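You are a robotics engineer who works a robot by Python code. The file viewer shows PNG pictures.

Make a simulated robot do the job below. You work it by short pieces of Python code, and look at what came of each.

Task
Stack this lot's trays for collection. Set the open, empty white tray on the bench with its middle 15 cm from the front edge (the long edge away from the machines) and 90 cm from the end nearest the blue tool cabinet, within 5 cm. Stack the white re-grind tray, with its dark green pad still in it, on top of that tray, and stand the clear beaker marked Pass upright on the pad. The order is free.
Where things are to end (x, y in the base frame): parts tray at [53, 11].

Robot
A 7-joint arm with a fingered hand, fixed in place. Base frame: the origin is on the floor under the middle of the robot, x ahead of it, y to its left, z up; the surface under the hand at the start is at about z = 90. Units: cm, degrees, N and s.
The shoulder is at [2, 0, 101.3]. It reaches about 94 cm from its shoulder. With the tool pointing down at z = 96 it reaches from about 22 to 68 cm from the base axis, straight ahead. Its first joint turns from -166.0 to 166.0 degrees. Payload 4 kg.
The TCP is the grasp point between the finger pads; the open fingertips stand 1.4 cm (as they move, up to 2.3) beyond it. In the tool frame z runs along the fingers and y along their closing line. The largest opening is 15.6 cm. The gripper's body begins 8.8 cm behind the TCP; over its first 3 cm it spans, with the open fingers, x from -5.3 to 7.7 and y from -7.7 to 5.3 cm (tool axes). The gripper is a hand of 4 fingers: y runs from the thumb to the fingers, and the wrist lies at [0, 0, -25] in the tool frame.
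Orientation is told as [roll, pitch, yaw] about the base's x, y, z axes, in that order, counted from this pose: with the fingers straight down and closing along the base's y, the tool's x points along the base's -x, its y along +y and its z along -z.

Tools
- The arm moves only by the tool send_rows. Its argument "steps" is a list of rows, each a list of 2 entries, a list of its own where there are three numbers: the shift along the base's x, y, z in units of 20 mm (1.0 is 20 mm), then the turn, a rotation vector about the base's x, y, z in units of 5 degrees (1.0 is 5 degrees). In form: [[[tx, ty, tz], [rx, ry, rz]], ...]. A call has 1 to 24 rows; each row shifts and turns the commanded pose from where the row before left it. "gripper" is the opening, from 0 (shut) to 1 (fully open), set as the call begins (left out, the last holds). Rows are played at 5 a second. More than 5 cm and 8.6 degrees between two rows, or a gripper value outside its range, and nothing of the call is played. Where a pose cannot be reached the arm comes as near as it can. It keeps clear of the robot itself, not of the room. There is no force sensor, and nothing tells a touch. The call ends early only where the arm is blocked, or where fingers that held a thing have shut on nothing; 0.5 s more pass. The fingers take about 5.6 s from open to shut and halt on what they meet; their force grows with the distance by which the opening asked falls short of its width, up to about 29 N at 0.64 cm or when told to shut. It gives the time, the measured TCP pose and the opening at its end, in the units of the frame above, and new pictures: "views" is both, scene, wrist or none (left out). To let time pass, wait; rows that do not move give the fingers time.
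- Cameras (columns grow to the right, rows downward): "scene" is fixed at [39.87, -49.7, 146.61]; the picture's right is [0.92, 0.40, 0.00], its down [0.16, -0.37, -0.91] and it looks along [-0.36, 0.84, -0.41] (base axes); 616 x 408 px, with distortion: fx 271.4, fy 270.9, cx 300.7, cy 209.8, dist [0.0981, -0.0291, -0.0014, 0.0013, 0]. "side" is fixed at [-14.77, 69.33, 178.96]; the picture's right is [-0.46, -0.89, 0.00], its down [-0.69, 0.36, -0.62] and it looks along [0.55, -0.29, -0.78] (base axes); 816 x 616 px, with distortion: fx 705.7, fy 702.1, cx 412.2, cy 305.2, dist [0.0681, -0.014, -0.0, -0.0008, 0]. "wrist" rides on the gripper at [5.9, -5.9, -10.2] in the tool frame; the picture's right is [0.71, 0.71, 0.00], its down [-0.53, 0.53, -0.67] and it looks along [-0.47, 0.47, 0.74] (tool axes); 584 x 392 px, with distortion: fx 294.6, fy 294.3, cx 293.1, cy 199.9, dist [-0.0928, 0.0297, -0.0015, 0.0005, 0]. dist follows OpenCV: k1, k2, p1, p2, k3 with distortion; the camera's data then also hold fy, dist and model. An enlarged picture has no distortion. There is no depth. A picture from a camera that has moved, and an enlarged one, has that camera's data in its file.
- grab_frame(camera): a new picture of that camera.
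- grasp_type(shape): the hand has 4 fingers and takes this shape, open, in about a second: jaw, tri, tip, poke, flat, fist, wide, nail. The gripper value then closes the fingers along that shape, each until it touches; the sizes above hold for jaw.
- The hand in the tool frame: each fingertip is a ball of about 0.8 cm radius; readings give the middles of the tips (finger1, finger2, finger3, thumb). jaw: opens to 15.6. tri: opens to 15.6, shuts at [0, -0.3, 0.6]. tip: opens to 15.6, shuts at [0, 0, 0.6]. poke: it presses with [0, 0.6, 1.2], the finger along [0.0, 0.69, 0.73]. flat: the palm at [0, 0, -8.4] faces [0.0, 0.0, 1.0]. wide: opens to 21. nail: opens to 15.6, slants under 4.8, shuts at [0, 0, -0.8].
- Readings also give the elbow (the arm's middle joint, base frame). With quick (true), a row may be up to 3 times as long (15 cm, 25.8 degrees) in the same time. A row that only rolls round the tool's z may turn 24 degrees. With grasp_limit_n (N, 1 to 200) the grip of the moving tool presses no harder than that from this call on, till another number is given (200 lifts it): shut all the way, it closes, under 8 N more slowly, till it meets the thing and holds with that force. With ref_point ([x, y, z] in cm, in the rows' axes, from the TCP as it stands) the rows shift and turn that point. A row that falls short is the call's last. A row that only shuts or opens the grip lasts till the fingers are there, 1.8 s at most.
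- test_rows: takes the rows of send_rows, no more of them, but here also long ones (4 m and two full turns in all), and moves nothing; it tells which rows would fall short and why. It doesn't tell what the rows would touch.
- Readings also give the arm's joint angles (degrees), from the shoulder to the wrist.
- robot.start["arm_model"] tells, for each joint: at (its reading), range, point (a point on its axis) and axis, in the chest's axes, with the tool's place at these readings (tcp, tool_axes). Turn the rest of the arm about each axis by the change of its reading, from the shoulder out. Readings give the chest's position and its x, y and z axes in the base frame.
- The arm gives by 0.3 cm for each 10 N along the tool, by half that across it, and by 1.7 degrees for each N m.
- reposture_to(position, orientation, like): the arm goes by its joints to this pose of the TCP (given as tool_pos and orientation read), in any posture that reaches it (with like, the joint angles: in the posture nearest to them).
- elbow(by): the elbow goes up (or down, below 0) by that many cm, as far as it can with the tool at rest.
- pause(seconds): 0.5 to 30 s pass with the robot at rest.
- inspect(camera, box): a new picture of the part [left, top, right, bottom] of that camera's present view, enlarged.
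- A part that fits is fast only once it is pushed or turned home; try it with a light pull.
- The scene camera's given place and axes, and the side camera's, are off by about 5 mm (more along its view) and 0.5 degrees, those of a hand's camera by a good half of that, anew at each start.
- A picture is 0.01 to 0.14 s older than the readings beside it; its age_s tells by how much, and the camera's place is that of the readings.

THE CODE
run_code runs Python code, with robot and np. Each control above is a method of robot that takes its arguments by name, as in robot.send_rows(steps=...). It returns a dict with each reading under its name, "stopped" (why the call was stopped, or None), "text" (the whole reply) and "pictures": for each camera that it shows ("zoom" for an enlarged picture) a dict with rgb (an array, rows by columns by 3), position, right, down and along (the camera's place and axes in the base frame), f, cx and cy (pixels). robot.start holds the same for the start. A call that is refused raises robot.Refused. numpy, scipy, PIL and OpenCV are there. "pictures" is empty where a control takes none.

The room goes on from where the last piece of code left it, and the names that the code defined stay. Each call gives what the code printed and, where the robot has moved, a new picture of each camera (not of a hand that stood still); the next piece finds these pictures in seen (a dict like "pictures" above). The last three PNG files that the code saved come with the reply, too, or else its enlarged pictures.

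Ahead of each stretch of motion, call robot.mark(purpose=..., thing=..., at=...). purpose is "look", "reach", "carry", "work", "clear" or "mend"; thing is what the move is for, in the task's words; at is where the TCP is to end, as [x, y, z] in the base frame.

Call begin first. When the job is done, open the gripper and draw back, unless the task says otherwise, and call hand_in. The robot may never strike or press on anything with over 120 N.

Request:
begin()

```text
The code runs in /workdir/runs/start0.
t: 0.0
tool_pos: [48.3, 3.17, 114.86]
orientation: [0.1, -0.1, 0.0]
gripper_width: 15.58
shape: jaw
fingertips: [[8.6, 0.01, 0.57], [0.01, 8.68, 0.59], [-8.6, -0.01, 0.59], [-0.03, -8.63, 0.64]]
joint angles: [-130.7, -36.2, -89.3, 71.5, 142.2, -105.2, 120.1]
elbow: [17.41, -12.16, 127.47]
chest position: [-0.05, -0.0, 101.35]
chest axes: [[1.0, 0.0004, 0.0], [-0.0004, 1.0, 0.0], [0.0, 0.0, 1.0]]
at 0 s; pictures: scene, wrist, side
```

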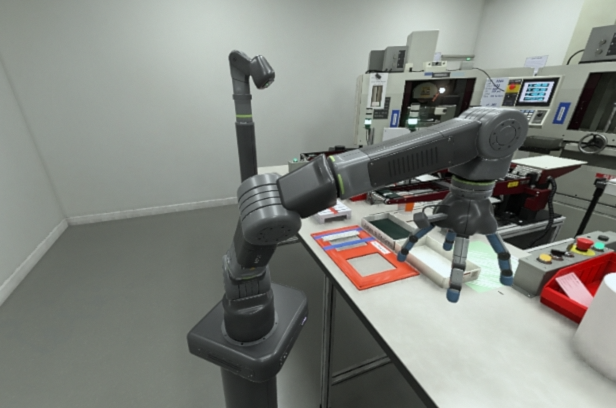

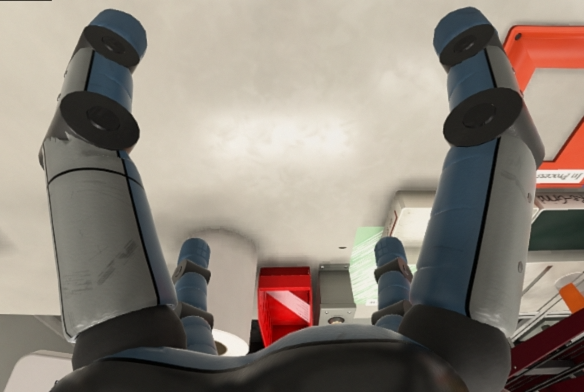

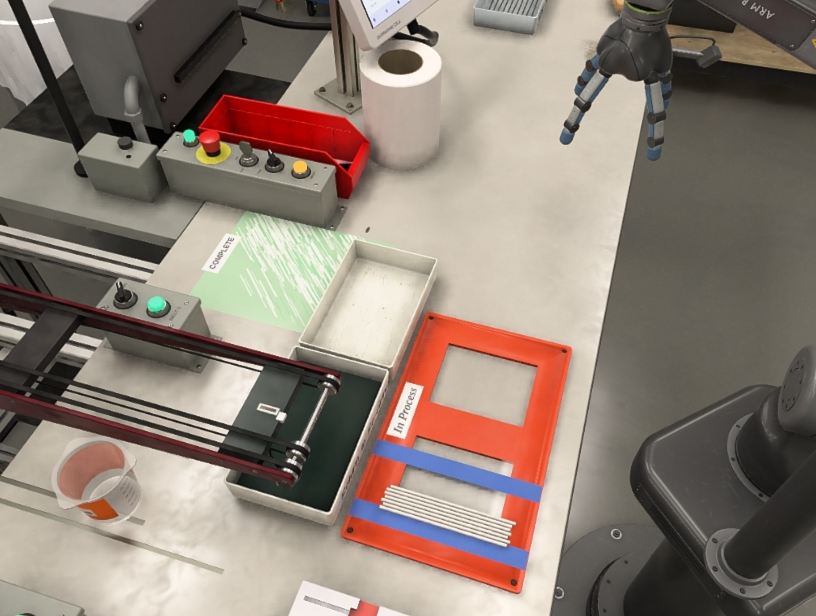

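```python
print(robot.start.keys())
for k,v in robot.start.items():
    if k not in('pictures',): print(k, v)
for c,p in robot.start['pictures'].items():
    print(c,{k:(v if k!='rgb' else v.shape) for k,v in p.items()})
r=robot.inspect(camera='side',box=[200,220,460,540])
r=robot.inspect(camera='side',box=[20,400,190,560])
r=robot.inspect(camera='scene',box=[290,150,540,310])
```

```text
dict_keys(['stopped', 'text', 't', 'tool_pos', 'orientation', 'gripper_width', 'shape', 'fingertips', 'joint angles', 'elbow', 'chest position', 'chest axes', 'pictures', 'arm_model'])
stopped None
text t: 0.0
tool_pos: [48.3, 3.17, 114.86]
orientation: [0.1, -0.1, 0.0]
gripper_width: 15.58
shape: jaw
fingertips: [[8.6, 0.01, 0.57], [0.01, 8.68, 0.59], [-8.6, -0.01, 0.59], [-0.03, -8.63, 0.64]]
joint angles: [-130.7, -36.2, -89.3, 71.5, 142.2, -105.2, 120.1]
elbow: [17.41, -12.16, 127.47]
chest position: [-0.05, -0.0, 101.35]
chest axes: [[1.0, 0.0004, 0.0], [-0.0004, 1.0, 0.0], [0.0, 0.0, 1.0]]
t 0.0
tool_pos [48.3, 3.17, 114.86]
orientation [0.1, -0.1, 0.0]
gripper_width 15.58
shape jaw
fingertips [[8.6, 0.01, 0.57], [0.01, 8.68, 0.59], [-8.6, -0.01, 0.59], [-0.03, -8.63, 0.64]]
joint angles [-130.7, -36.2, -89.3, 71.5, 142.2, -105.2, 120.1]
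elbow [17.41, -12.16, 127.47]
chest position [-0.05, -0.0, 101.35]
chest axes [[1.0, 0.0004, 0.0], [-0.0004, 1.0, 0.0], [0.0, 0.0, 1.0]]
arm_model {'at': [-130.69, -36.23, -89.27, 71.5, 142.22, -105.2, 120.07], 'range': [[-164.0, 164.0], [-84.0, 118.0], [-147.0, 147.0], [2.0, 147.0], [-164.0, 164.0], [-115.0, 55.0], [-172.0, 172.0]], 'point': [[2.0, 0.0, -16.47], [2.0, 0.0, 0.0], [5.76, -4.38, 7.88], [17.35, -12.14, 26.3], [27.56, -8.87, 32.21], [48.24, 3.11, 38.73], [48.25, 3.11, 31.73]], 'axis': [[0.0, 0.0, -1.0], [-0.7583, -0.6519, 0.0], [0.3853, -0.4481, 0.8067], [-0.5355, 0.6033, 0.591], [0.835, 0.4834, 0.2631], [0.501, -0.8655, 0.0002], [0.0009, 0.0003, -1.0]], 'slides': [False, False, False, False, False, False, False], 'tcp': [48.26, 3.12, 13.69], 'tool_axes': [[-1.0, 0.0001, -0.0009], [0.0001, 1.0, 0.0003], [0.0009, 0.0003, -1.0]]}
scene {'position': array([ 39.87, -49.7 , 146.61]), 'right': array([0.9167, 0.3996, 0.    ]), 'down': array([ 0.1631, -0.3741, -0.9129]), 'along': array([-0.3648,  0.8369, -0.4081]), 'f': 271.4, 'cx': 300.7, 'cy': 209.8, 'fy': 270.9, 'dist': array([ 0.0981, -0.0291, -0.0014,  0.0013,  0.    ]), 'model': 'radial', 'age_s': 0.058, 'rgb': (408, 616, 3)}
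wrist {'position': array([ 42.45,  -2.62, 125.33]), 'right': array([-0.7079,  0.7063, -0.0017]), 'down': array([0.5245, 0.5272, 0.6686]), 'along': array([ 0.4731,  0.4724, -0.7437]), 'f': 294.6, 'cx': 293.1, 'cy': 199.9, 'fy': 294.3, 'dist': array([-0.0928,  0.0297, -0.0015,  0.0005,  0.    ]), 'model': 'radial', 'age_s': 0.019, 'rgb': (392, 584, 3)}
side {'position': array([-14.77,  69.33, 178.96]), 'right': array([-0.4579, -0.889 ,  0.    ]), 'down': array([-0.6949,  0.3579, -0.6237]), 'along': array([ 0.5545, -0.2856, -0.7817]), 'f': 705.7, 'cx': 412.2, 'cy': 305.2, 'fy': 702.1, 'dist': array([ 0.0681, -0.014 , -0.    , -0.0008,  0.    ]), 'model': 'radial', 'age_s': 0.066, 'rgb': (616, 816, 3)}
at 0 s; pictures: 002_zoom.png, 003_zoom.png, 004_zoom.png
```

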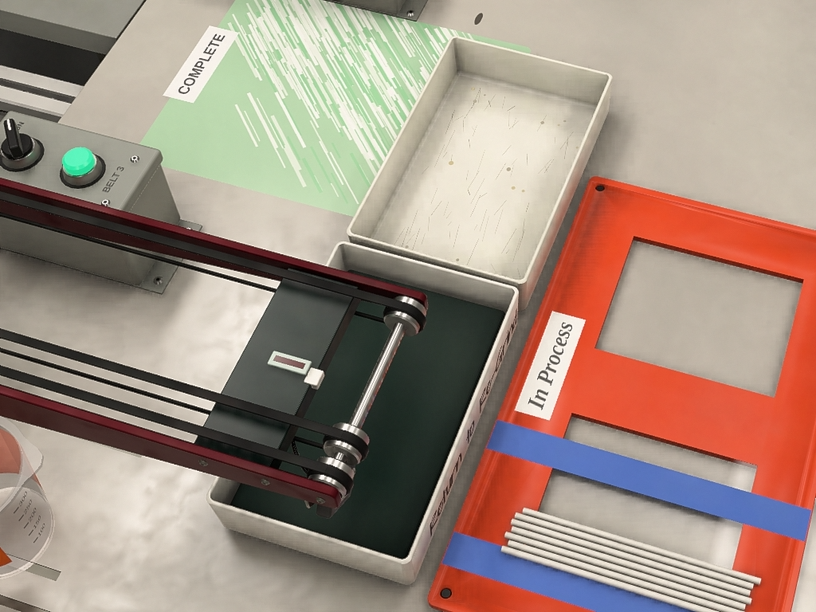

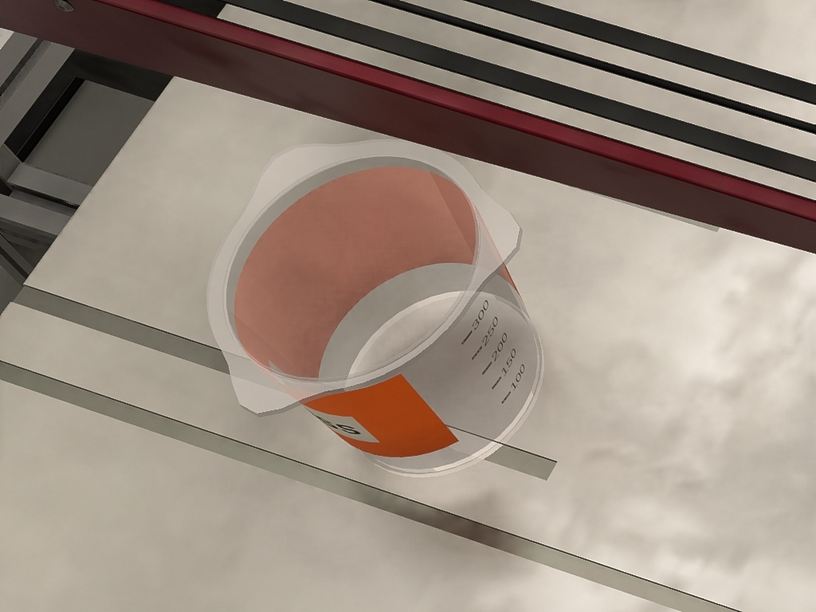

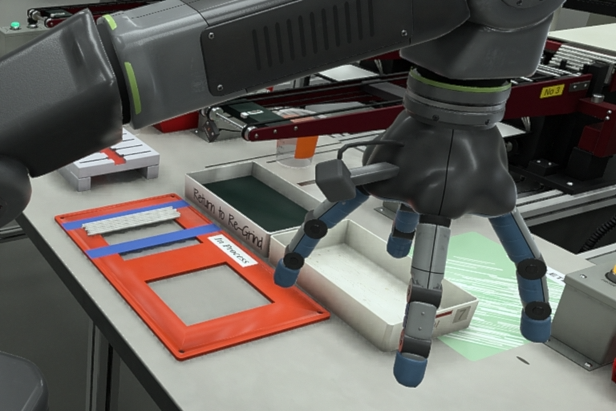

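```python
import cv2
from PIL import Image, ImageDraw
from scipy.spatial.transform import Rotation as Rot
P0=robot.start['pictures']
def ray(p,u,v):
    K=np.array([[p['f'],0,p['cx']],[0,p.get('fy',p['f']),p['cy']],[0,0,1]])
    d=p.get('dist',None)
    if d is None: d=np.zeros(5)
    x=cv2.undistortPointsIter(np.array([[[u,v]]],float),K,np.array(d,float),None,None,(3,50,1e-9))[0,0]
    r=np.array(p['right'])*x[0]+np.array(p['down'])*x[1]+np.array(p['along'])
    return np.array(p['position'],float), r/np.linalg.norm(r)
def onz(p,u,v,z):
    o,r=ray(p,u,v); return o+r*(z-o[2])/r[2]
def proj(p,X):
    X=np.atleast_2d(np.array(X,float))-np.array(p['position'])
    R=np.array([p['right'],p['down'],p['along']])
    c=X@R.T
    K=np.array([[p['f'],0,p['cx']],[0,p.get('fy',p['f']),p['cy']],[0,0,1]])
    d=p.get('dist',None)
    if d is None: d=np.zeros(5)
    return cv2.projectPoints(c,np.zeros(3),np.zeros(3),K,np.array(d,float))[0][:,0]
def tri(*obs):
    A=np.zeros((3,3));b=np.zeros(3);rs=[]
    for p,u,v in obs:
        o,r=ray(p,u,v);M=np.eye(3)-np.outer(r,r);A+=M;b+=M@o;rs.append((o,M))
    X=np.linalg.solve(A,b)
    return X.round(2),[round(float(np.linalg.norm(M@(X-o))),2) for o,M in rs]
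np.set_printoptions(precision=2,suppress=True)
Z={}
def zoom(name,cam,box):
    r=robot.inspect(camera=cam,box=box); Z[name]=r['pictures']['zoom']; return Z[name]
z=zoom('sc1','scene',[345,185,435,245]);print({k:v for k,v in z.items() if k!='rgb'})
zoom('sc2','scene',[395,220,500,295]);
zoom('sc3','scene',[300,215,425,300]);
```

```text
{'position': array([ 39.87, -49.7 , 146.61]), 'right': array([0.92, 0.4 , 0.  ]), 'down': array([ 0.16, -0.37, -0.91]), 'along': array([-0.36,  0.84, -0.41]), 'f': 1862.1, 'cx': -293.7, 'cy': 169.5, 'age_s': 0.058}
at 0 s; pictures: 005_zoom.png, 006_zoom.png, 007_zoom.png
```

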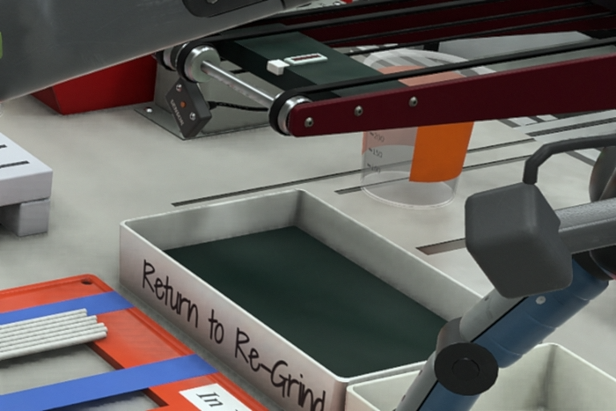

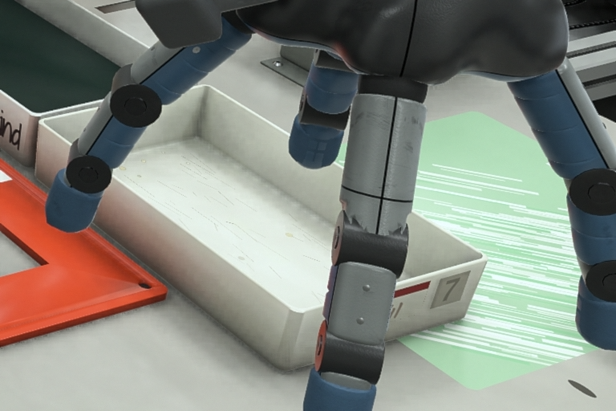

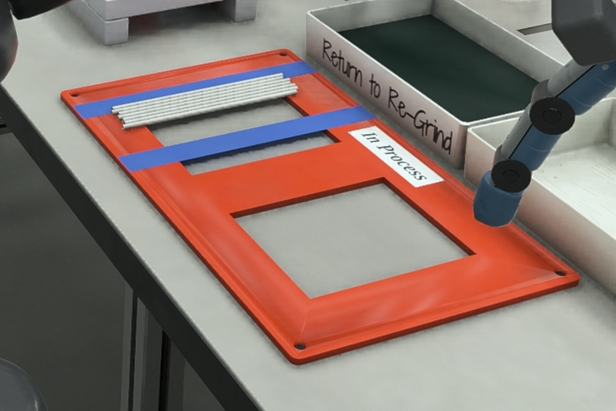

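```python
zoom('si1','side',[275,230,465,380]);
zoom('si2','side',[190,335,450,535]);
zoom('si3','side',[300,295,716,610]);
```

```text
at 0 s; pictures: 008_zoom.png, 009_zoom.png, 010_zoom.png
```

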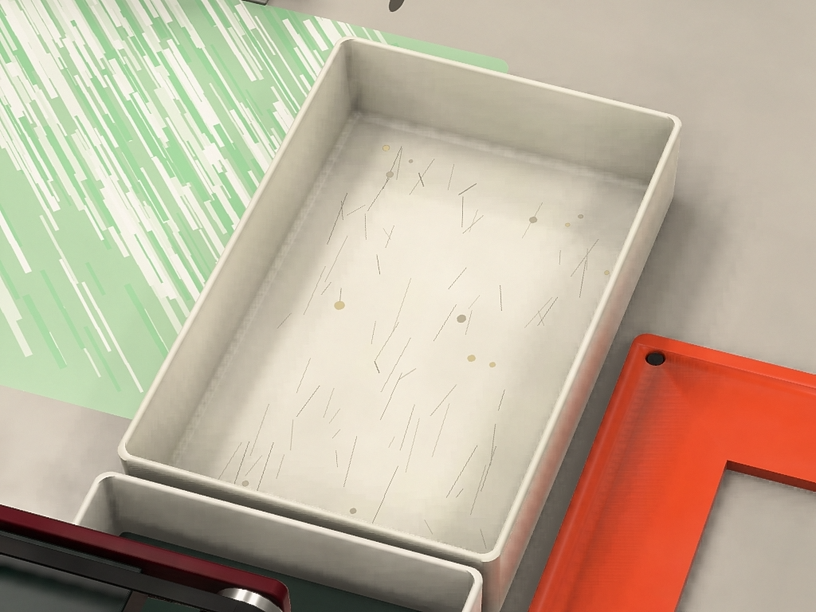

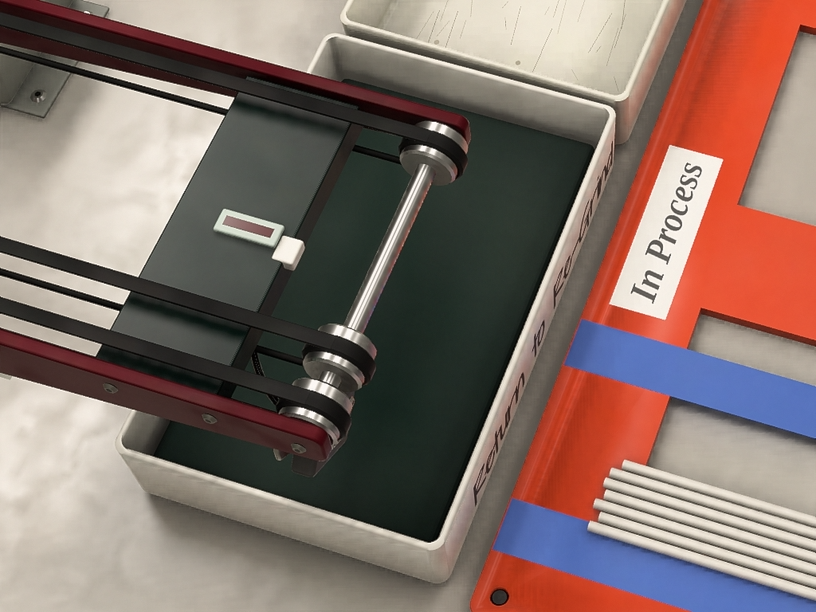

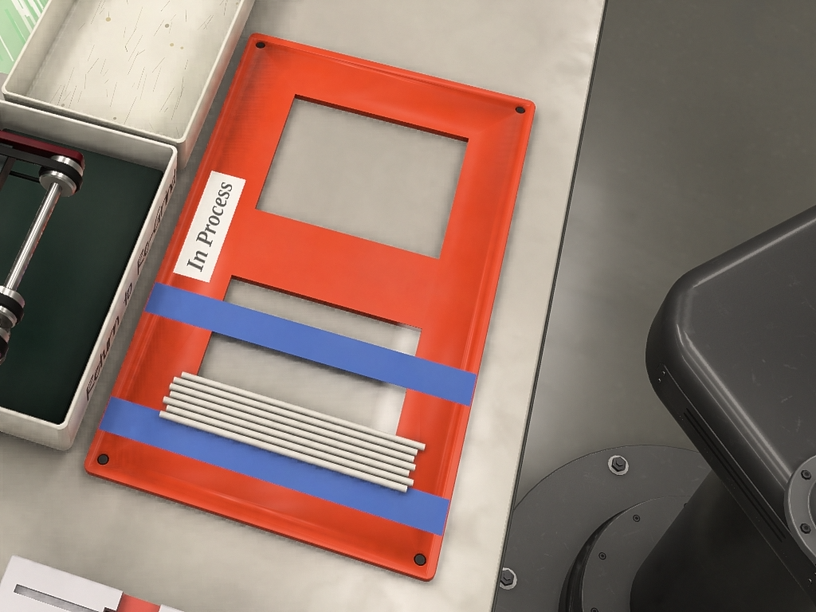

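```python
def T(a,pa,b,pb): return tri((Z[a],*pa),(Z[b],*pb))
print('holes')
for a,b in [((260,44),(560,272)),((520,109),(300,346)),((420,559),(75,95)),((102,459),(283,54))]: print(T('si3',a,'sc3',b))
print('empty')
for a,b in [((345,38),(487,258)),((680,120),(297,312)),((492,560),(38,121)),((121,455),(203,85))]: print(T('si1',a,'sc2',b))
print('regrind')
for a,b in [((614,110),(343,381)),((438,548),(121,222)),((118,447),(300,189))]: print(T('si2',a,'sc1',b))
print('conv')
for a,b in [((248,227),(305,59)),((289,249),(277,66))]: print(T('si2',a,'sc1',b))
print('edge',[onz(Z['si3'],*q,90) for q in [(606,0),(495,610)]], onz(P0['side'],645,110,90))
print([onz(P0['scene'],*q,90) for q in [(300,237),(437,407)]])
zoom('sib','side',[40,425,160,535]);
zoom('scb','scene',[385,183,430,220]);
zoom('sid','side',[380,0,700,330]);
```

```text
holes
(array([44.7 , 35.28, 89.88]), [0.1, 0.1])
(array([29.71, 20.19, 89.9 ]), [0.09, 0.09])
(array([ 4.25, 45.59, 89.62]), [0.01, 0.01])
(array([19.26, 60.76, 89.57]), [0.07, 0.07])
empty
(array([62.62, 40.24, 93.69]), [0.05, 0.05])
(array([52.25, 30.19, 93.73]), [0.07, 0.07])
(array([36.78, 46.15, 93.63]), [0.12, 0.12])
(array([47.05, 56.17, 93.6 ]), [0.19, 0.19])
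regrind
(array([36.53, 46.77, 93.62]), [0.07, 0.07])
(array([20.78, 62.49, 93.46]), [0.04, 0.04])
(array([30.95, 72.73, 93.44]), [0.12, 0.12])
conv
(array([ 30.78,  64.91, 105.65]), [0.2, 0.2])
(array([ 29.3 ,  63.81, 105.35]), [0.22, 0.22])
edge [array([35.62,  7.51, 90.  ]), array([-0.55, 43.23, 90.  ])] [ 72.13 -28.93  90.  ]
[array([ 0.13, 40.74, 90.  ]), array([49.89, -7.86, 90.  ])]
at 0 s; pictures: 011_zoom.png, 012_zoom.png, 013_zoom.png
```

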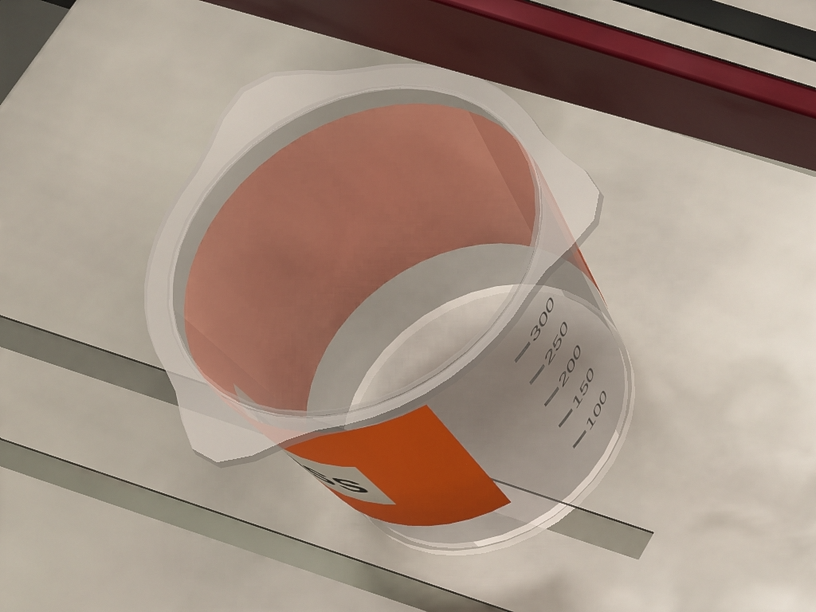

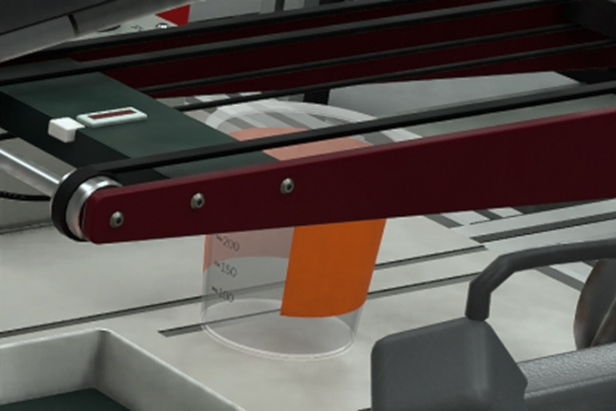

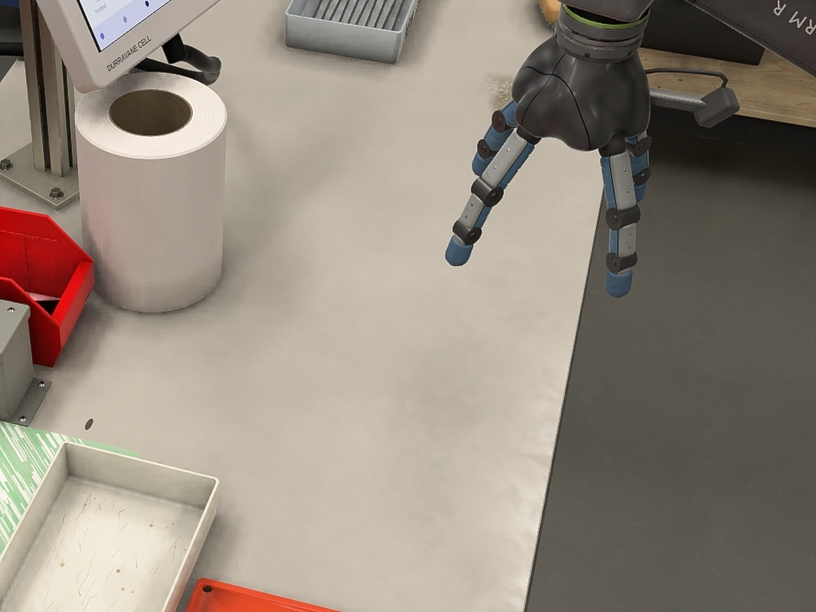

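```python
def uv(X):
    X=np.array(X,float); s=np.sqrt(.5)
    return np.array([(X[0]-X[1])*s,(X[0]+X[1])*s,*X[2:]])
def xy(u,v,z):
    s=np.sqrt(.5); return np.array([(u+v)*s,(v-u)*s,z])
def show(n,r): print(n,r[0],'uv',uv(r[0]),r[1])
show('mark100',T('sib',(579,439),'scb',(215,291)))
show('mark150',T('sib',(565,418),'scb',(218,266)))
show('mark200',T('sib',(551,397),'scb',(220,240)))
show('tape end',T('sib',(653,533),'scb',(165,336)))
show('tape end',T('sib',(639,559),'scb',(158,331)))
show('tray bot',T('si2',(442,583),'sc1',(121,283)))
show('tray bot e',T('si1',(673,203),'sc2',(287,369)))
# plan views
def plan(p,z,u0=-70,u1=60,v0=15,v1=115,s=8):
    U,V=np.meshgrid(np.arange(u0,u1,1/s),np.arange(v1,v0,-1/s))
    k=np.sqrt(.5)
    X=np.stack([(U+V)*k,(V-U)*k,np.full_like(U,z)],-1).reshape(-1,3)
    q=proj(p,X).reshape(U.shape+(2,)).astype(np.float32)
    im=cv2.remap(np.ascontiguousarray(p['rgb']),q[...,0],q[...,1],cv2.INTER_CUBIC)
    st=10 if s<12 else 5
    for u in range(int(np.ceil(u0/st))*st,int(u1),st):
        cv2.line(im,(int((u-u0)*s),0),(int((u-u0)*s),im.shape[0]),(0,255,255),1); cv2.putText(im,str(u),(int((u-u0)*s)+2,12),0,.4,(255,255,0))
    for v in range(int(np.ceil(v0/st))*st,int(v1),st):
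        cv2.line(im,(0,int((v1-v)*s)),(im.shape[1],int((v1-v)*s)),(0,255,255),1); cv2.putText(im,str(v),(2,int((v1-v)*s)-2),0,.4,(255,255,0))
    return im
Image.fromarray(plan(P0['side'],89.6)).save('plan.png')
Image.fromarray(plan(P0['scene'],89.6)).save('plan2.png')
```

```text
mark100 [34.69 84.14 91.19] uv [-34.97  84.03  91.19] [0.13, 0.13]
mark150 [34.65 84.1  92.43] uv [-34.97  83.97  92.43] [0.13, 0.13]
mark200 [34.56 84.04 93.7 ] uv [-34.99  83.86  93.7 ] [0.13, 0.13]
tape end [32.9  83.55 88.88] uv [-35.81  82.34  88.88] [0.12, 0.12]
tape end [32.5  84.02 88.83] uv [-36.43  82.39  88.83] [0.07, 0.07]
tray bot [21.16 62.59 88.96] uv [-29.3   59.22  88.96] [0.03, 0.03]
tray bot e [52.26 30.61 89.29] uv [15.31 58.6  89.29] [0.29, 0.29]
at 0 s; pictures: plan.png, plan2.png
```

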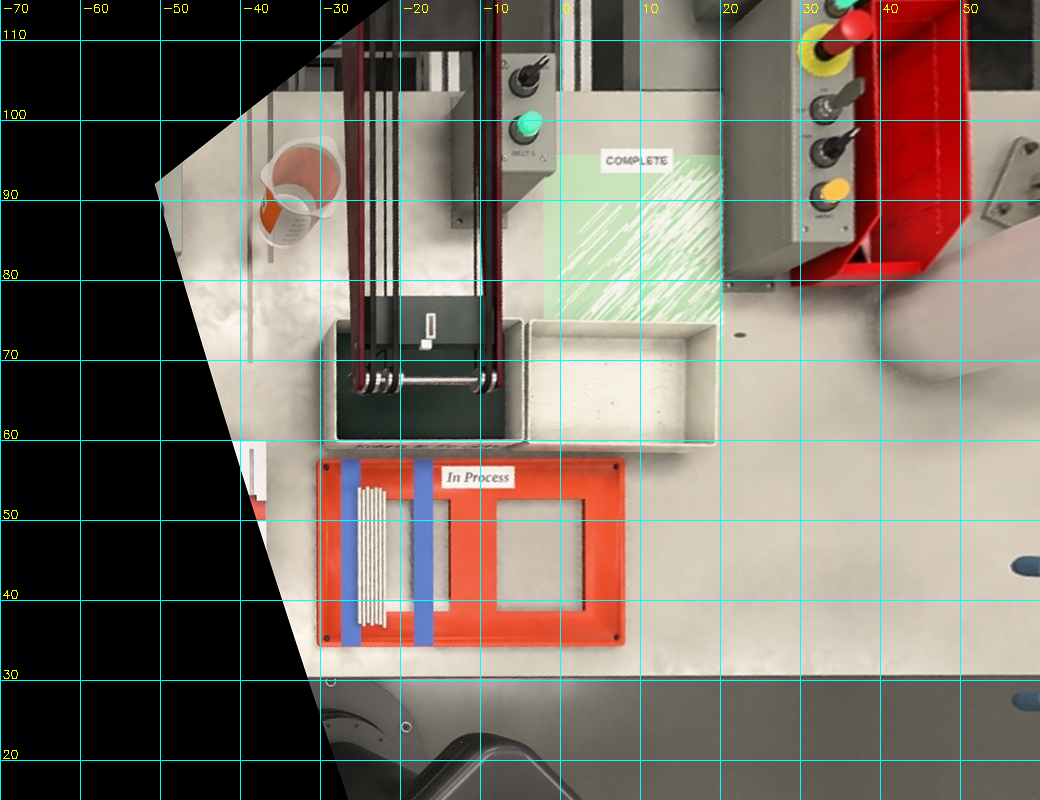

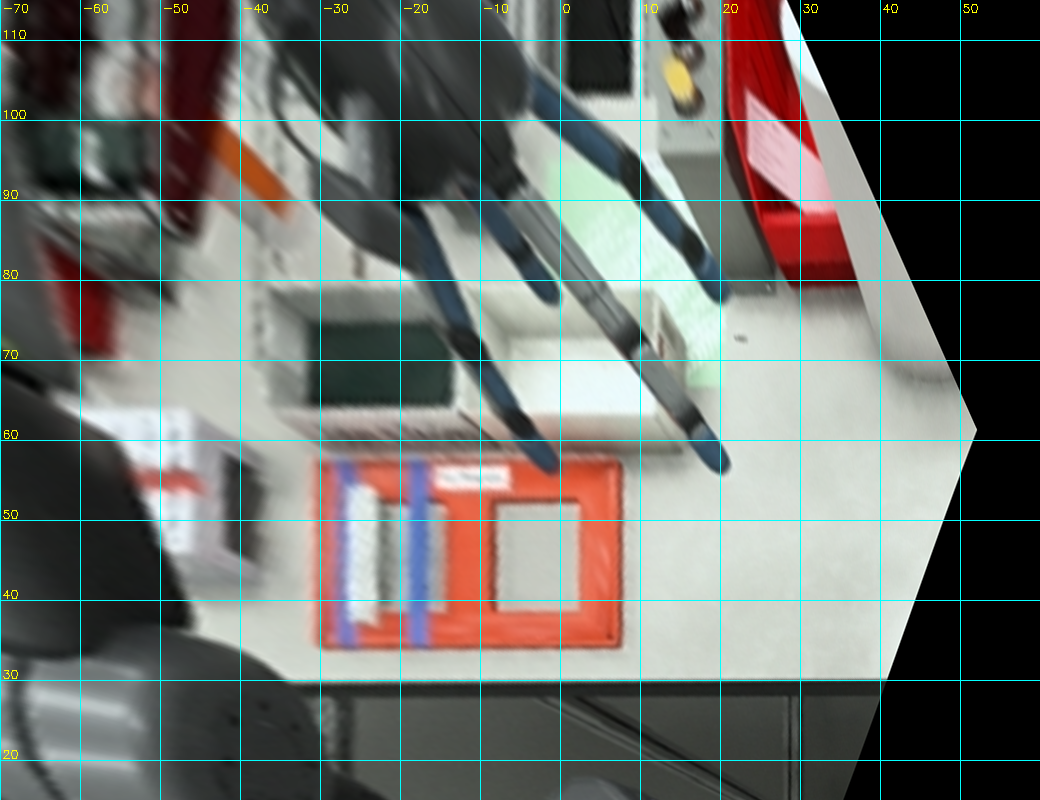

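```python
zoom('hand_sc','scene',[360,95,600,310]);
zoom('hand_si','side',[540,0,760,170]);
zoom('conv_sc','scene',[362,180,422,220]);
```

```text
at 0 s; pictures: 014_zoom.png, 015_zoom.png, 016_zoom.png
```

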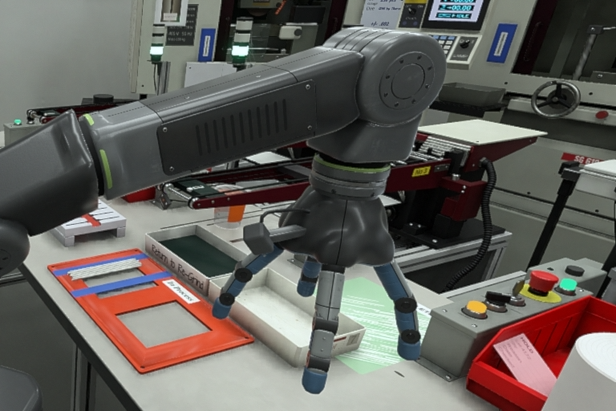

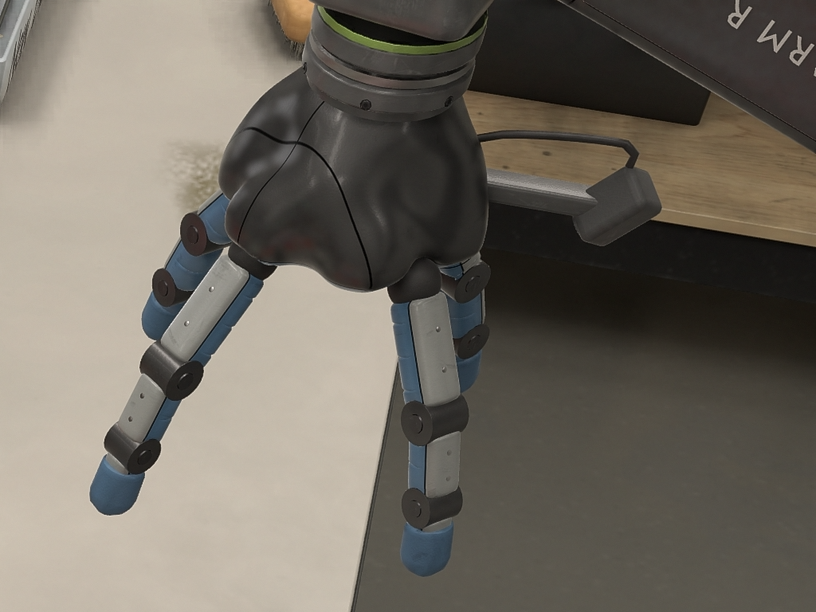

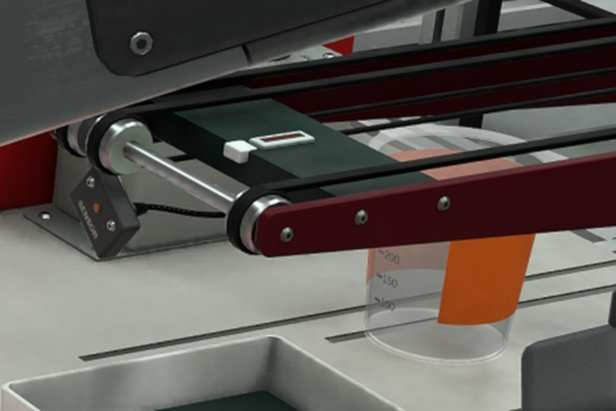

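```python
zoom('conv_si','side',[225,360,385,500]);
zoom('conv_si2','side',[0,260,420,616]);
zoom('conv_sc2','scene',[280,140,470,240]);
```

```text
at 0 s; pictures: 017_zoom.png, 018_zoom.png, 019_zoom.png
```

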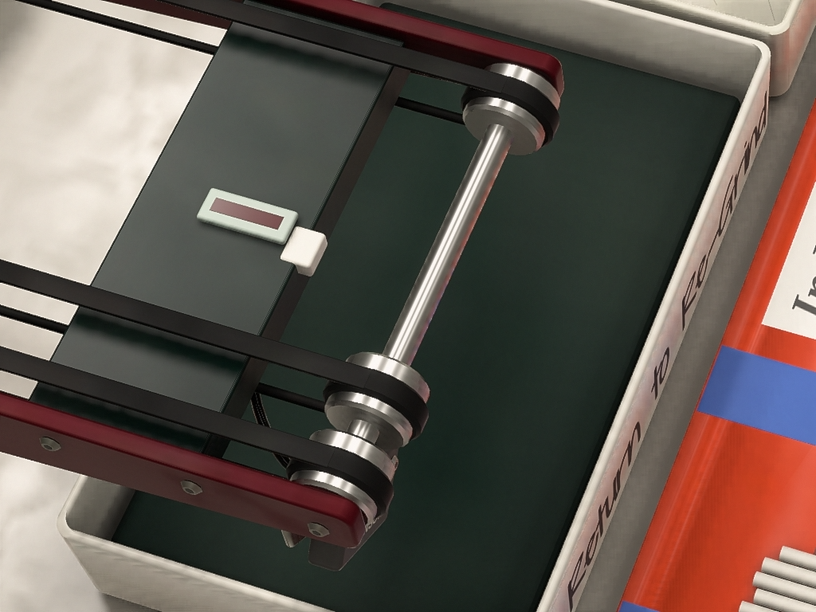

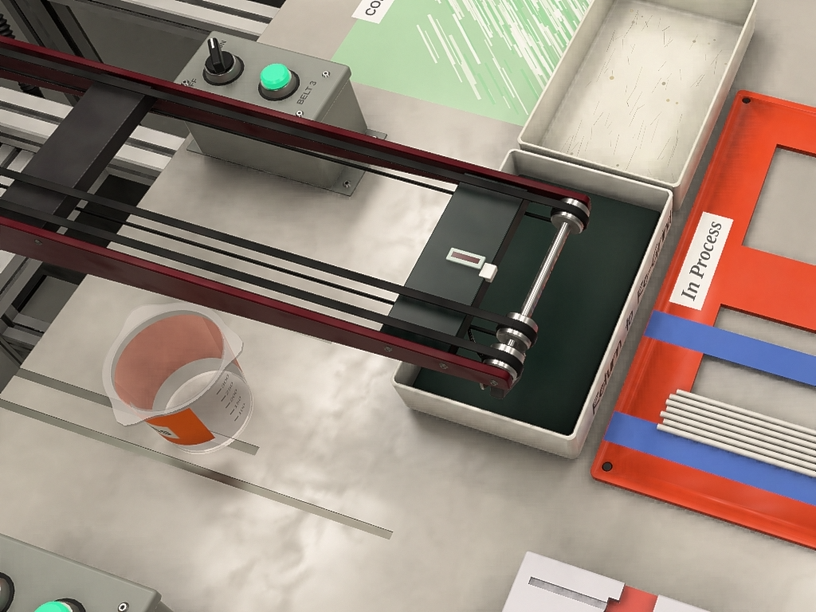

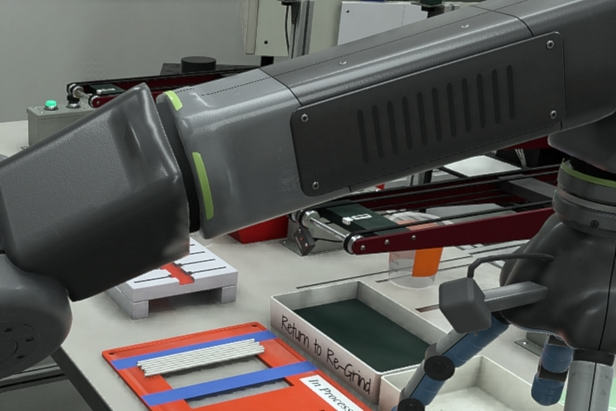

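```python
def Rof(o): return Rot.from_euler('xyz',o,degrees=True).as_matrix()@np.diag([-1,1,-1.])
def tipsw(r): return np.array(r['tool_pos'])+np.array(r['fingertips'])@Rof(r['orientation']).T
tp=tipsw(robot.start);print(tp)
print(proj(Z['hand_sc'],tp));print(proj(Z['hand_si'],tp))
print(T('hand_sc',(221,309),'hand_si',(426,552)),T('hand_sc',(305,291),'hand_si',(113,491)))
# shaft
show('shaft left',T('conv_si',(385,385),'conv_sc',(131,150)))
show('shaft right',T('conv_si',(498,133),'conv_sc',(240,210)))
show('white block',T('conv_si',(304,247),'conv_sc',(240,146)))
show('plate corner',T('conv_si',(205,206),'conv_sc',(305,134)))
def onu(p,a,b,u):
    o,r=ray(p,a,b);o=uv(o);r=uv(r);return o+r*(u-o[0])/r[0]
def onv(p,a,b,v):
    o,r=ray(p,a,b);o=uv(o);r=uv(r);return o+r*(v-o[1])/r[1]
from scipy.optimize import least_squares
def circ(p,pts,z):
    Q=np.array([uv(onz(p,*q,z)) for q in pts])[:,:2]
    f=least_squares(lambda c:np.linalg.norm(Q-c[:2],axis=1)-c[2],[*Q.mean(0),4]);return f.x,np.abs(f.fun).max().round(2)
for z in (88.8,89.5,90): print('base',z,circ(Z['sib'],[(635,385),(620,450),(560,522),(450,555),(390,541),(620,325)],z),circ(Z['scb'],[(203,325),(225,345),(290,360),(335,355),(356,340)],z))
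for z in (97,98,99,100): print('inner rim',z,circ(Z['sib'],[(172,300),(200,210),(290,120),(410,87),(500,112),(540,190),(520,275),(440,368),(310,418),(220,393)],z),'outer',circ(Z['sib'],[(145,295),(160,225),(400,63),(460,72),(510,100),(155,355)],z), uv(onz(Z['scb'],275,97,z)))
```

```text
[[ 39.7    3.18 114.28]
 [ 48.29  11.85 114.29]
 [ 56.9    3.16 114.28]
 [ 48.33  -5.46 114.2 ]]
[[220.49 307.54]
 [304.68 285.74]
 [406.44 347.36]
 [312.58 379.69]]
[[428.15 552.64]
 [116.8  492.76]
 [168.33 319.96]
 [457.93 373.59]]
(array([ 39.81,   3.13, 114.16]), [0.04, 0.04]) (array([ 48.58,  11.63, 113.87]), [0.2, 0.2])
shaft left [ 24.92  63.4  104.75] uv [-27.21  62.45 104.75] [0.06, 0.06]
shaft right [ 30.28  57.73 105.12] uv [-19.41  62.23 105.12] [0.26, 0.26]
white block [ 29.28  63.87 105.47] uv [-24.46  65.87 105.47] [0.14, 0.14]
plate corner [ 31.6   65.83 105.67] uv [-24.2   68.89 105.67] [0.13, 0.13]
base 88.8 (array([-34.38,  87.74,   3.44]), np.float64(0.06)) (array([-34.63,  87.5 ,   3.31]), np.float64(0.1))
base 89.5 (array([-34.58,  87.36,   3.41]), np.float64(0.06)) (array([-33.45,  86.36,   3.27]), np.float64(0.1))
base 90 (array([-34.72,  87.09,   3.39]), np.float64(0.06)) (array([-32.6 ,  85.54,   3.24]), np.float64(0.1))
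inner rim 97 (array([-34.06,  88.31,   3.98]), np.float64(0.1)) outer (array([-34.  ,  88.52,   4.44]), np.float64(0.03)) [-41.77  91.9   97.  ]
inner rim 98 (array([-34.37,  87.71,   3.93]), np.float64(0.1)) outer (array([-34.31,  87.91,   4.39]), np.float64(0.03)) [-39.65  89.91  98.  ]
inner rim 99 (array([-34.68,  87.1 ,   3.88]), np.float64(0.1)) outer (array([-34.62,  87.3 ,   4.33]), np.float64(0.03)) [-37.53  87.92  99.  ]
inner rim 100 (array([-34.99,  86.49,   3.83]), np.float64(0.1)) outer (array([-34.93,  86.69,   4.28]), np.float64(0.03)) [-35.42  85.92 100.  ]
at 0 s; pictures: none, as the robot has not moved
```

```python
def onplane(p,a,b,P,n):
    o,r=ray(p,a,b);n=np.array(n,float);return o+r*((np.array(P)-o)@n)/(r@n)
tcp0=np.array(robot.start['tool_pos'])
print('finger2 (side cam)')
for q in [(256,255),(172,373),(133,449),(114,491)]: print(onplane(Z['hand_si'],*q,tcp0,[1,0,0])-tcp0)
print('finger1/3 (scene cam)')
for q in [(243,272),(224,297),(221,309),(383,268),(402,304),(409,336),(408,349)]: print(onplane(Z['hand_sc'],*q,tcp0,[0,1,0])-tcp0)
print('f1 tri',T('hand_sc',(243,272),'hand_si',(434,420))[0]-tcp0,T('hand_sc',(224,297),'hand_si',(432,508))[0]-tcp0)
print('cam',T('hand_sc',(258,238),'hand_si',(617,206))[0]-tcp0)
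print('left rail bolt',onv(Z['conv_si'],318,530,62.4),'right bolt',onv(Z['conv_sc'],287,235,62.3))
ul=onv(Z['conv_si'],318,530,62.4)[0]; ur=onv(Z['conv_sc'],287,235,62.3)[0]
print('left rail bottom',[onu(Z['conv_si2'],*q,ul) for q in [(505,391),(330,340),(200,303),(85,274),(0,250)]])
print('left rail top',[onu(Z['conv_si2'],*q,ul) for q in [(508,378),(330,323),(200,283),(0,222)]])
print('right rail bottom',[onu(Z['conv_sc'],*q,ur) for q in [(265,257),(450,241),(615,227)]])
print('right rail top',[onu(Z['conv_sc'],*q,ur) for q in [(262,213),(450,180),(615,154)]])
show('sensor bottom',T('conv_si',(340,570),'conv_sc',(100,260)))
show('pallet corner',T('conv_si2',(527,552),'conv_sc2',(238,272)))
print('pallet',[uv(onz(Z['conv_sc2'],*q,89)) for q in [(236,301),(134,320)]])
print('pad corner',T('si2',(437,541),'sc1',(121,250)), onv(Z['sc1'],296,226,73.0), onu(Z['si2'],594,148,-7.4))
AM=robot.start['arm_model'];CH=np.array(robot.start['chest position'])
def fk(q):
    pts=np.array(AM['point'],float);ax=np.array(AM['axis'],float);t=np.array(AM['tcp'],float);R=np.array(AM['tool_axes'],float).T
    for i in range(7):
        Ri=Rot.from_rotvec(ax[i]/np.linalg.norm(ax[i])*np.radians(q[i]-AM['at'][i])).as_matrix();c=pts[i].copy()
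        pts[i+1:]=(pts[i+1:]-c)@Ri.T+c;ax[i+1:]=ax[i+1:]@Ri.T;t=Ri@(t-c)+c;R=Ri@R
    return t+CH,R,pts+CH,ax
for e in (2,5,10,15,20,30,40):
    q=list(AM['at']);q[3]=e;t,R,p,a=fk(q);print(e,np.linalg.norm(p[5]-p[1]))
```

```text
finger2 (side cam)
[0.   4.32 8.87]
[-0.    7.17  4.57]
[0.   8.32 1.41]
[-0.    8.84 -0.44]
finger1/3 (scene cam)
[-7.04  0.    4.23]
[-8.44  0.    0.81]
[-8.52  0.   -0.74]
[4.77 0.   7.37]
[7.11 0.   4.  ]
[8.49 0.   0.73]
[ 8.77  0.   -0.72]
f1 tri [-6.93 -0.08  4.36] [-8.23 -0.12  1.04]
cam [-6.45 -6.54 11.3 ]
left rail bolt [-31.61  62.4  105.09] right bolt [-16.94  62.3  104.89]
left rail bottom [array([-31.61,  61.72, 104.29]), array([-31.61,  74.64, 103.66]), array([-31.61,  84.94, 102.99]), array([-31.61,  94.91, 101.65]), array([-31.61, 102.46, 101.11])]
left rail top [array([-31.61,  61.18, 106.61]), array([-31.61,  73.83, 106.59]), array([-31.61,  83.6 , 106.55]), array([-31.61,  99.6 , 106.38])]
right rail bottom [array([-16.94,  61.39, 104.1 ]), array([-16.94,  70.44, 103.38]), array([-16.94,  78.99, 102.69])]
right rail top [array([-16.94,  60.95, 106.  ]), array([-16.94,  69.92, 106.07]), array([-16.94,  78.23, 106.  ])]
sensor bottom [23.71 66.11 98.44] uv [-29.98  63.51  98.44] [0.04, 0.04]
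pallet corner [14.78 68.41 93.54] uv [-37.92  58.82  93.54] [0.05, 0.05]
pallet [array([-37.78,  58.74,  89.  ]), array([-37.73,  42.43,  89.  ])]
pad corner (array([21.38, 62.16, 91.79]), [0.43, 0.43]) [-29.22  73.    90.78] [-7.4  60.01 90.1 ]
2 69.12282722143132
5 69.26282710542354
10 69.39096570120037
15 69.38741967136562
20 69.25219582816605
30 68.58800637936844
40 67.40350034381997
at 0 s; pictures: none, as the robot has not moved
```

```python
from scipy.interpolate import PchipInterpolator
from scipy.spatial.transform import Slerp
last=robot.start; LOG=[]
def cur(): return np.array(last['tool_pos'],float),Rof(last['orientation'])
def mkpath(wps,start=None,vmax=3.6,wmax=7.0,blend=4.0,acc=1.2):
    p0,R0=start if start else cur()
    P=[np.array(p0,float)];Rs=[R0]
    for p,R in wps: P.append(np.array(p,float));Rs.append(Rs[-1] if R is None else R)
    P=np.array(P);rr=Rot.from_matrix(np.array(Rs))
    L=[max(np.linalg.norm(P[i+1]-P[i]),np.degrees((rr[i+1]*rr[i].inv()).magnitude())*vmax/wmax,1e-3) for i in range(len(P)-1)]
    S=np.r_[0,np.cumsum(L)];sl=Slerp(S,rr)
    n=1
    while True:
        k=np.arange(n);w=np.minimum(np.minimum(k+.7,n-k-.3)*acc,vmax)
        if w.sum()>=S[-1]: break
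        n+=1
    s=np.minimum(np.cumsum(w)/w.sum()*S[-1],S[-1])
    out=[]
    for x in s:
        b=min(blend,x,S[-1]-x);xs=np.clip(np.linspace(x-b,x+b,21),0,S[-1])
        out.append((np.array([np.interp(xs,S,P[:,j]).mean() for j in range(3)]),sl(xs).mean().as_matrix()))
    return out
def mkrows(path,start=None):
    p,R=start if start else cur();rows=[]
    for p1,R1 in path:
        rows.append([((p1-p)/2).tolist(),(np.degrees(Rot.from_matrix(R1@R.T).as_rotvec())/5).tolist()]);p,R=p1,R1
    return rows
def rep(r):
    global last
    last=r;LOG.append(r)
    print('t',r['t'],'stop',r['stopped'],'pos',r['tool_pos'],'uv',uv(r['tool_pos']),'ori',r['orientation'],'w',r['gripper_width'],'\n tips',r['fingertips'],'\n q',r['joint angles'],'elbow',r['elbow'])
    return r
def go(wps,send={},**k):
    return rep(robot.send_rows(steps=mkrows(mkpath(wps,**k)),**send))
R1=Rof([0,0,44.2])
rows=mkrows(mkpath([([49.7,43.2,102],R1),([49.7,43.2,93],R1)]))
print(len(rows),robot.test_rows(steps=rows)['text'])
robot.mark(purpose='reach',thing='empty white tray',at=[49.7,43.2,93])
rep(robot.grasp_type(shape='wide'))
r=go([([49.7,43.2,101],R1)],dict(gripper=0.85))
```

```text
17 would fall short: row 8, 9, 10, 11, 12, 13 (row 8: joint 1 at its end (1 is at the shoulder); short by 2.0 cm and 2.0 degrees; another posture of the arm reaches the last pose)
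fingertips at the last pose, as now bent (base frame): [[43.5, 37.1, 92.6], [43.7, 49.3, 92.6], [55.8, 49.1, 92.6], [55.7, 37.0, 92.6]]
t 0.9 stop None pos [48.3, 3.15, 114.86] uv [ 31.93  36.38 114.86] ori [0.1, -0.2, 0.0] w 20.72 
 tips [[11.31, -0.07, -1.11], [0.0, 11.38, -1.04], [-11.33, 0.0, -1.09], [0.04, -11.21, -1.35]] 
 q [-130.7, -36.2, -89.3, 71.5, 142.2, -105.2, 120.1] elbow [17.12, -11.97, 127.68]
t 3.1 stop None pos [48.88, 24.14, 107.74] uv [ 17.49  51.63 107.74] ori [-0.1, -0.2, 23.2] w 17.84 
 tips [[9.62, 0.08, -0.11], [0.0, 9.68, -0.13], [-9.66, 0.01, -0.09], [-0.01, -9.74, -0.04]] 
 q [-164.0, -52.0, -88.1, 68.2, 125.2, -104.7, 124.4] elbow [27.51, -3.38, 121.37]
at 3 s; pictures: scene, wrist, side
```

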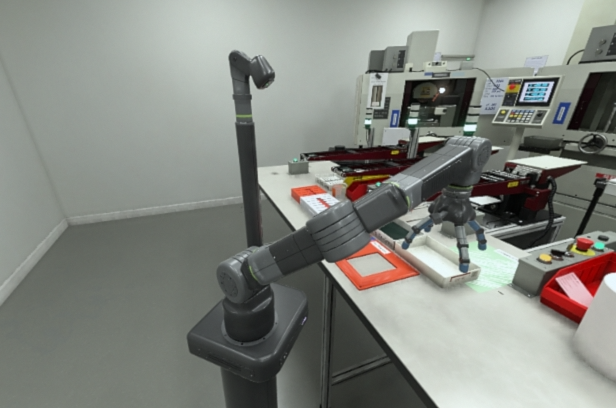

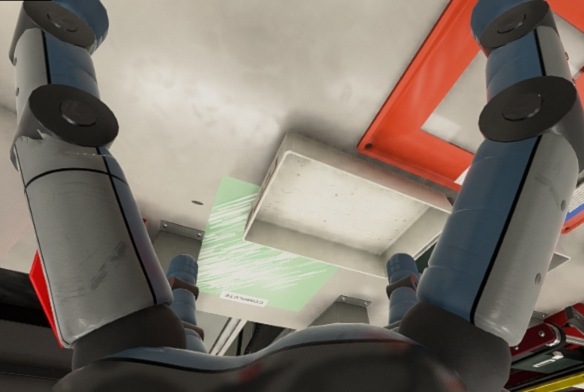

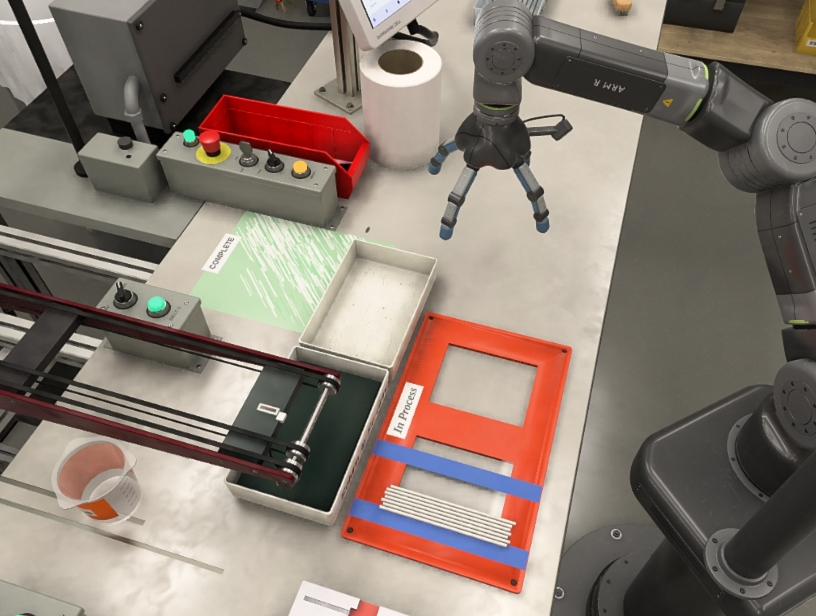

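```python
S1=seen
LO,HI=np.array(AM['range']).T
print(fk(last['joint angles'])[0],last['tool_pos'])
def ik(p,R,q0,wreg=0.002,extra=None):
    q0=np.clip(np.array(q0,float),LO+.1,HI-.1)
    def f(q):
        t,Rq,pts,ax=fk(q)
        e=np.r_[t-p,np.degrees(Rot.from_matrix(Rq@R.T).as_rotvec())*.5,(q-q0)*wreg]
        return e if extra is None else np.r_[e,extra(q,pts)]
    s=least_squares(f,q0,bounds=(LO,HI),max_nfev=80)
    return s.x,np.linalg.norm(s.fun[:6])
rng=np.random.default_rng(0)
res=[]
for i in range(40):
    q,e=ik(np.array([49.7,43.2,101]),R1,rng.uniform(LO,HI),wreg=0.0005)
    if e<.1: res.append(np.r_[q,fk(q)[2][3]])
for x in sorted(res,key=lambda x:x[0]): print(x.round(0))
```

```text
[ 48.84  24.1  107.77] [48.88, 24.14, 107.74]
[ -56.   65.  -77.   25. -112. -107.   76.   22.   23.  114.]
[ -47.   56.  -19.   25. -164. -100.   84.   23.   20.  116.]
[ -47.   56.  -19.   25. -164. -100.   84.   23.   20.  116.]
[ -47.   56.  -19.   25. -164. -100.   84.   23.   20.  116.]
[ -38.   56.   19.   25.  164. -100.   91.   24.   19.  116.]
[ -34.   58.   34.   25.  152. -101.   94.   25.   18.  116.]
[ -30.   62.   61.   25.  127. -104.   98.   26.   17.  115.]
[ -28.   68.   89.   25.  101. -109.  101.   27.   17.  113.]
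[ 124.  -64.  107.   25. -116. -106.   76.   22.   23.  114.]
[ 151.  -74.  -64.   25.   73. -115.  100.   27.   18.  112.]
[ 152.  -70.  -82.   25.   91. -111.  101.   27.   18.  113.]
at 3 s; pictures: none, as the robot has not moved
```

```python
qa=np.array(last['joint angles'])
for tgt,like in [([49.7,43.2,103],[-34,58,34,25,152,-101,94]),([49.7,43.2,103],[-56,65,-77,25,-112,-107,76]),([47,36,108],[-30,45,34,45,152,-101,94])]:
    qb,e=ik(np.array(tgt,float),R1,like);print(qb,e)
    for s in np.linspace(0,1,9):
        t,R,p,a=fk(qa+(qb-qa)*s);print('  ',t,uv(t),R[:,2])
```

```text
[ -38.29   61.86   32.8    12.47  149.93 -107.19   91.11] 0.23426535108108273
   [ 48.84  24.1  107.77] [ 17.5   51.58 107.77] [ 0. -0. -1.]
   [ 47.24  18.33 125.91] [ 20.44  46.36 125.91] [ 0.28  0.15 -0.95]
   [ 39.69  17.07 139.39] [ 15.99  40.13 139.39] [ 0.53  0.19 -0.83]
   [ 31.17  22.07 146.01] [  6.43  37.65 146.01] [ 0.68  0.16 -0.71]
   [ 26.31  31.36 145.28] [ -3.57  40.78 145.28] [ 0.74  0.11 -0.67]
   [ 27.18  40.87 138.33] [ -9.68  48.12 138.33] [ 0.7   0.04 -0.71]
   [ 32.93  46.89 127.38] [ -9.87  56.44 127.38] [ 0.56 -0.03 -0.83]
   [ 41.15  47.61 114.93] [ -4.57  62.76 114.93] [ 0.32 -0.07 -0.95]
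   [ 49.58  43.09 102.93] [  4.59  65.52 102.93] [ 0.  0. -1.]
[ -49.01   65.59  -74.91   12.46 -110.01 -110.34   81.95] 0.23465785156226146
   [ 48.84  24.1  107.77] [ 17.5   51.58 107.77] [ 0. -0. -1.]
   [ 57.76   2.81 126.12] [ 38.86  42.83 126.12] [ 0.49 -0.43 -0.76]
   [ 47.05 -14.04 149.57] [ 43.19  23.34 149.57] [ 0.38 -0.9  -0.21]
   [ 23.25 -13.56 168.05] [ 26.02   6.85 168.05] [-0.2  -0.94  0.27]
   [  2.25   6.   173.51] [ -2.65   5.84 173.51] [-0.79 -0.46  0.41]
   [ -2.92  33.46 164.04] [-25.72  21.6  164.04] [-0.97  0.22  0.14]
   [  9.32  53.25 144.14] [-31.06  44.24 144.14] [-0.7   0.62 -0.37]
   [ 30.41  56.05 121.54] [-18.13  61.14 121.54] [-0.27  0.5  -0.82]
   [ 49.58  43.09 102.93] [  4.59  65.52 102.93] [ 0.  0. -1.]
[-21.39  38.43  36.1   49.52 158.34 -97.27  94.03] 0.0004060423775100186
   [ 48.84  24.1  107.77] [ 17.5   51.58 107.77] [ 0. -0. -1.]
   [ 47.44  18.01 122.79] [ 20.81  46.27 122.79] [ 0.23  0.16 -0.96]
   [ 41.62  15.67 134.15] [ 18.35  40.51 134.15] [ 0.45  0.19 -0.87]
   [ 35.12  18.6  140.1 ] [ 11.68  37.98 140.1 ] [ 0.59  0.15 -0.79]
   [ 31.51  25.29 140.04] [  4.4   40.17 140.04] [ 0.65  0.07 -0.76]
   [ 32.28  32.46 134.69] [ -0.13  45.77 134.69] [ 0.61 -0.02 -0.79]
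   [ 36.44  37.12 125.88] [ -0.49  52.02 125.88] [ 0.48 -0.1  -0.87]
   [ 41.85  38.13 116.14] [  2.63  56.55 116.14] [ 0.27 -0.1  -0.96]
   [ 47.  36. 108.] [  7.78  58.69 108.  ] [-0. -0. -1.]
at 3 s; pictures: none, as the robot has not moved
```

```python
tgt=[48,39,104]
qb,e=ik(np.array(tgt,float),R1,[-20,48,48,42,145,-100,100]);print(qb,e)
robot.mark(purpose='reach',thing='empty white tray',at=tgt)
try:
    r=rep(robot.reposture_to(position=tgt,orientation=[0,0,44.2],like=qb.tolist()));print(r['text'])
except robot.Refused as ex: print('refused',ex)
```

```text
[-20.03  47.45  49.41  46.29 145.69 -96.93  99.39] 0.00018929802477650457
t 9.6 stop None pos [47.96, 39.02, 104.03] uv [  6.32  61.5  104.03] ori [-0.2, 0.0, 44.5] w 17.84 
 tips [[9.62, 0.08, -0.11], [0.0, 9.68, -0.13], [-9.66, 0.01, -0.09], [-0.01, -9.74, -0.04]] 
 q [-20.3, 47.2, 48.8, 46.5, 146.1, -96.8, 99.2] elbow [25.04, 11.7, 121.87]
t: 9.6
tool_pos: [47.96, 39.02, 104.03]
orientation: [-0.2, 0.0, 44.5]
gripper_width: 17.84
shape: wide
fingertips: [[9.62, 0.08, -0.11], [0.0, 9.68, -0.13], [-9.66, 0.01, -0.09], [-0.01, -9.74, -0.04]]
joint angles: [-20.3, 47.2, 48.8, 46.5, 146.1, -96.8, 99.2]
elbow: [25.04, 11.7, 121.87]
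chest position: [-0.05, -0.0, 101.35]
chest axes: [[1.0, 0.0, 0.0], [0.0, 1.0, 0.0], [0.0, 0.0, 1.0]]
at 10 s; pictures: scene, wrist, side
```

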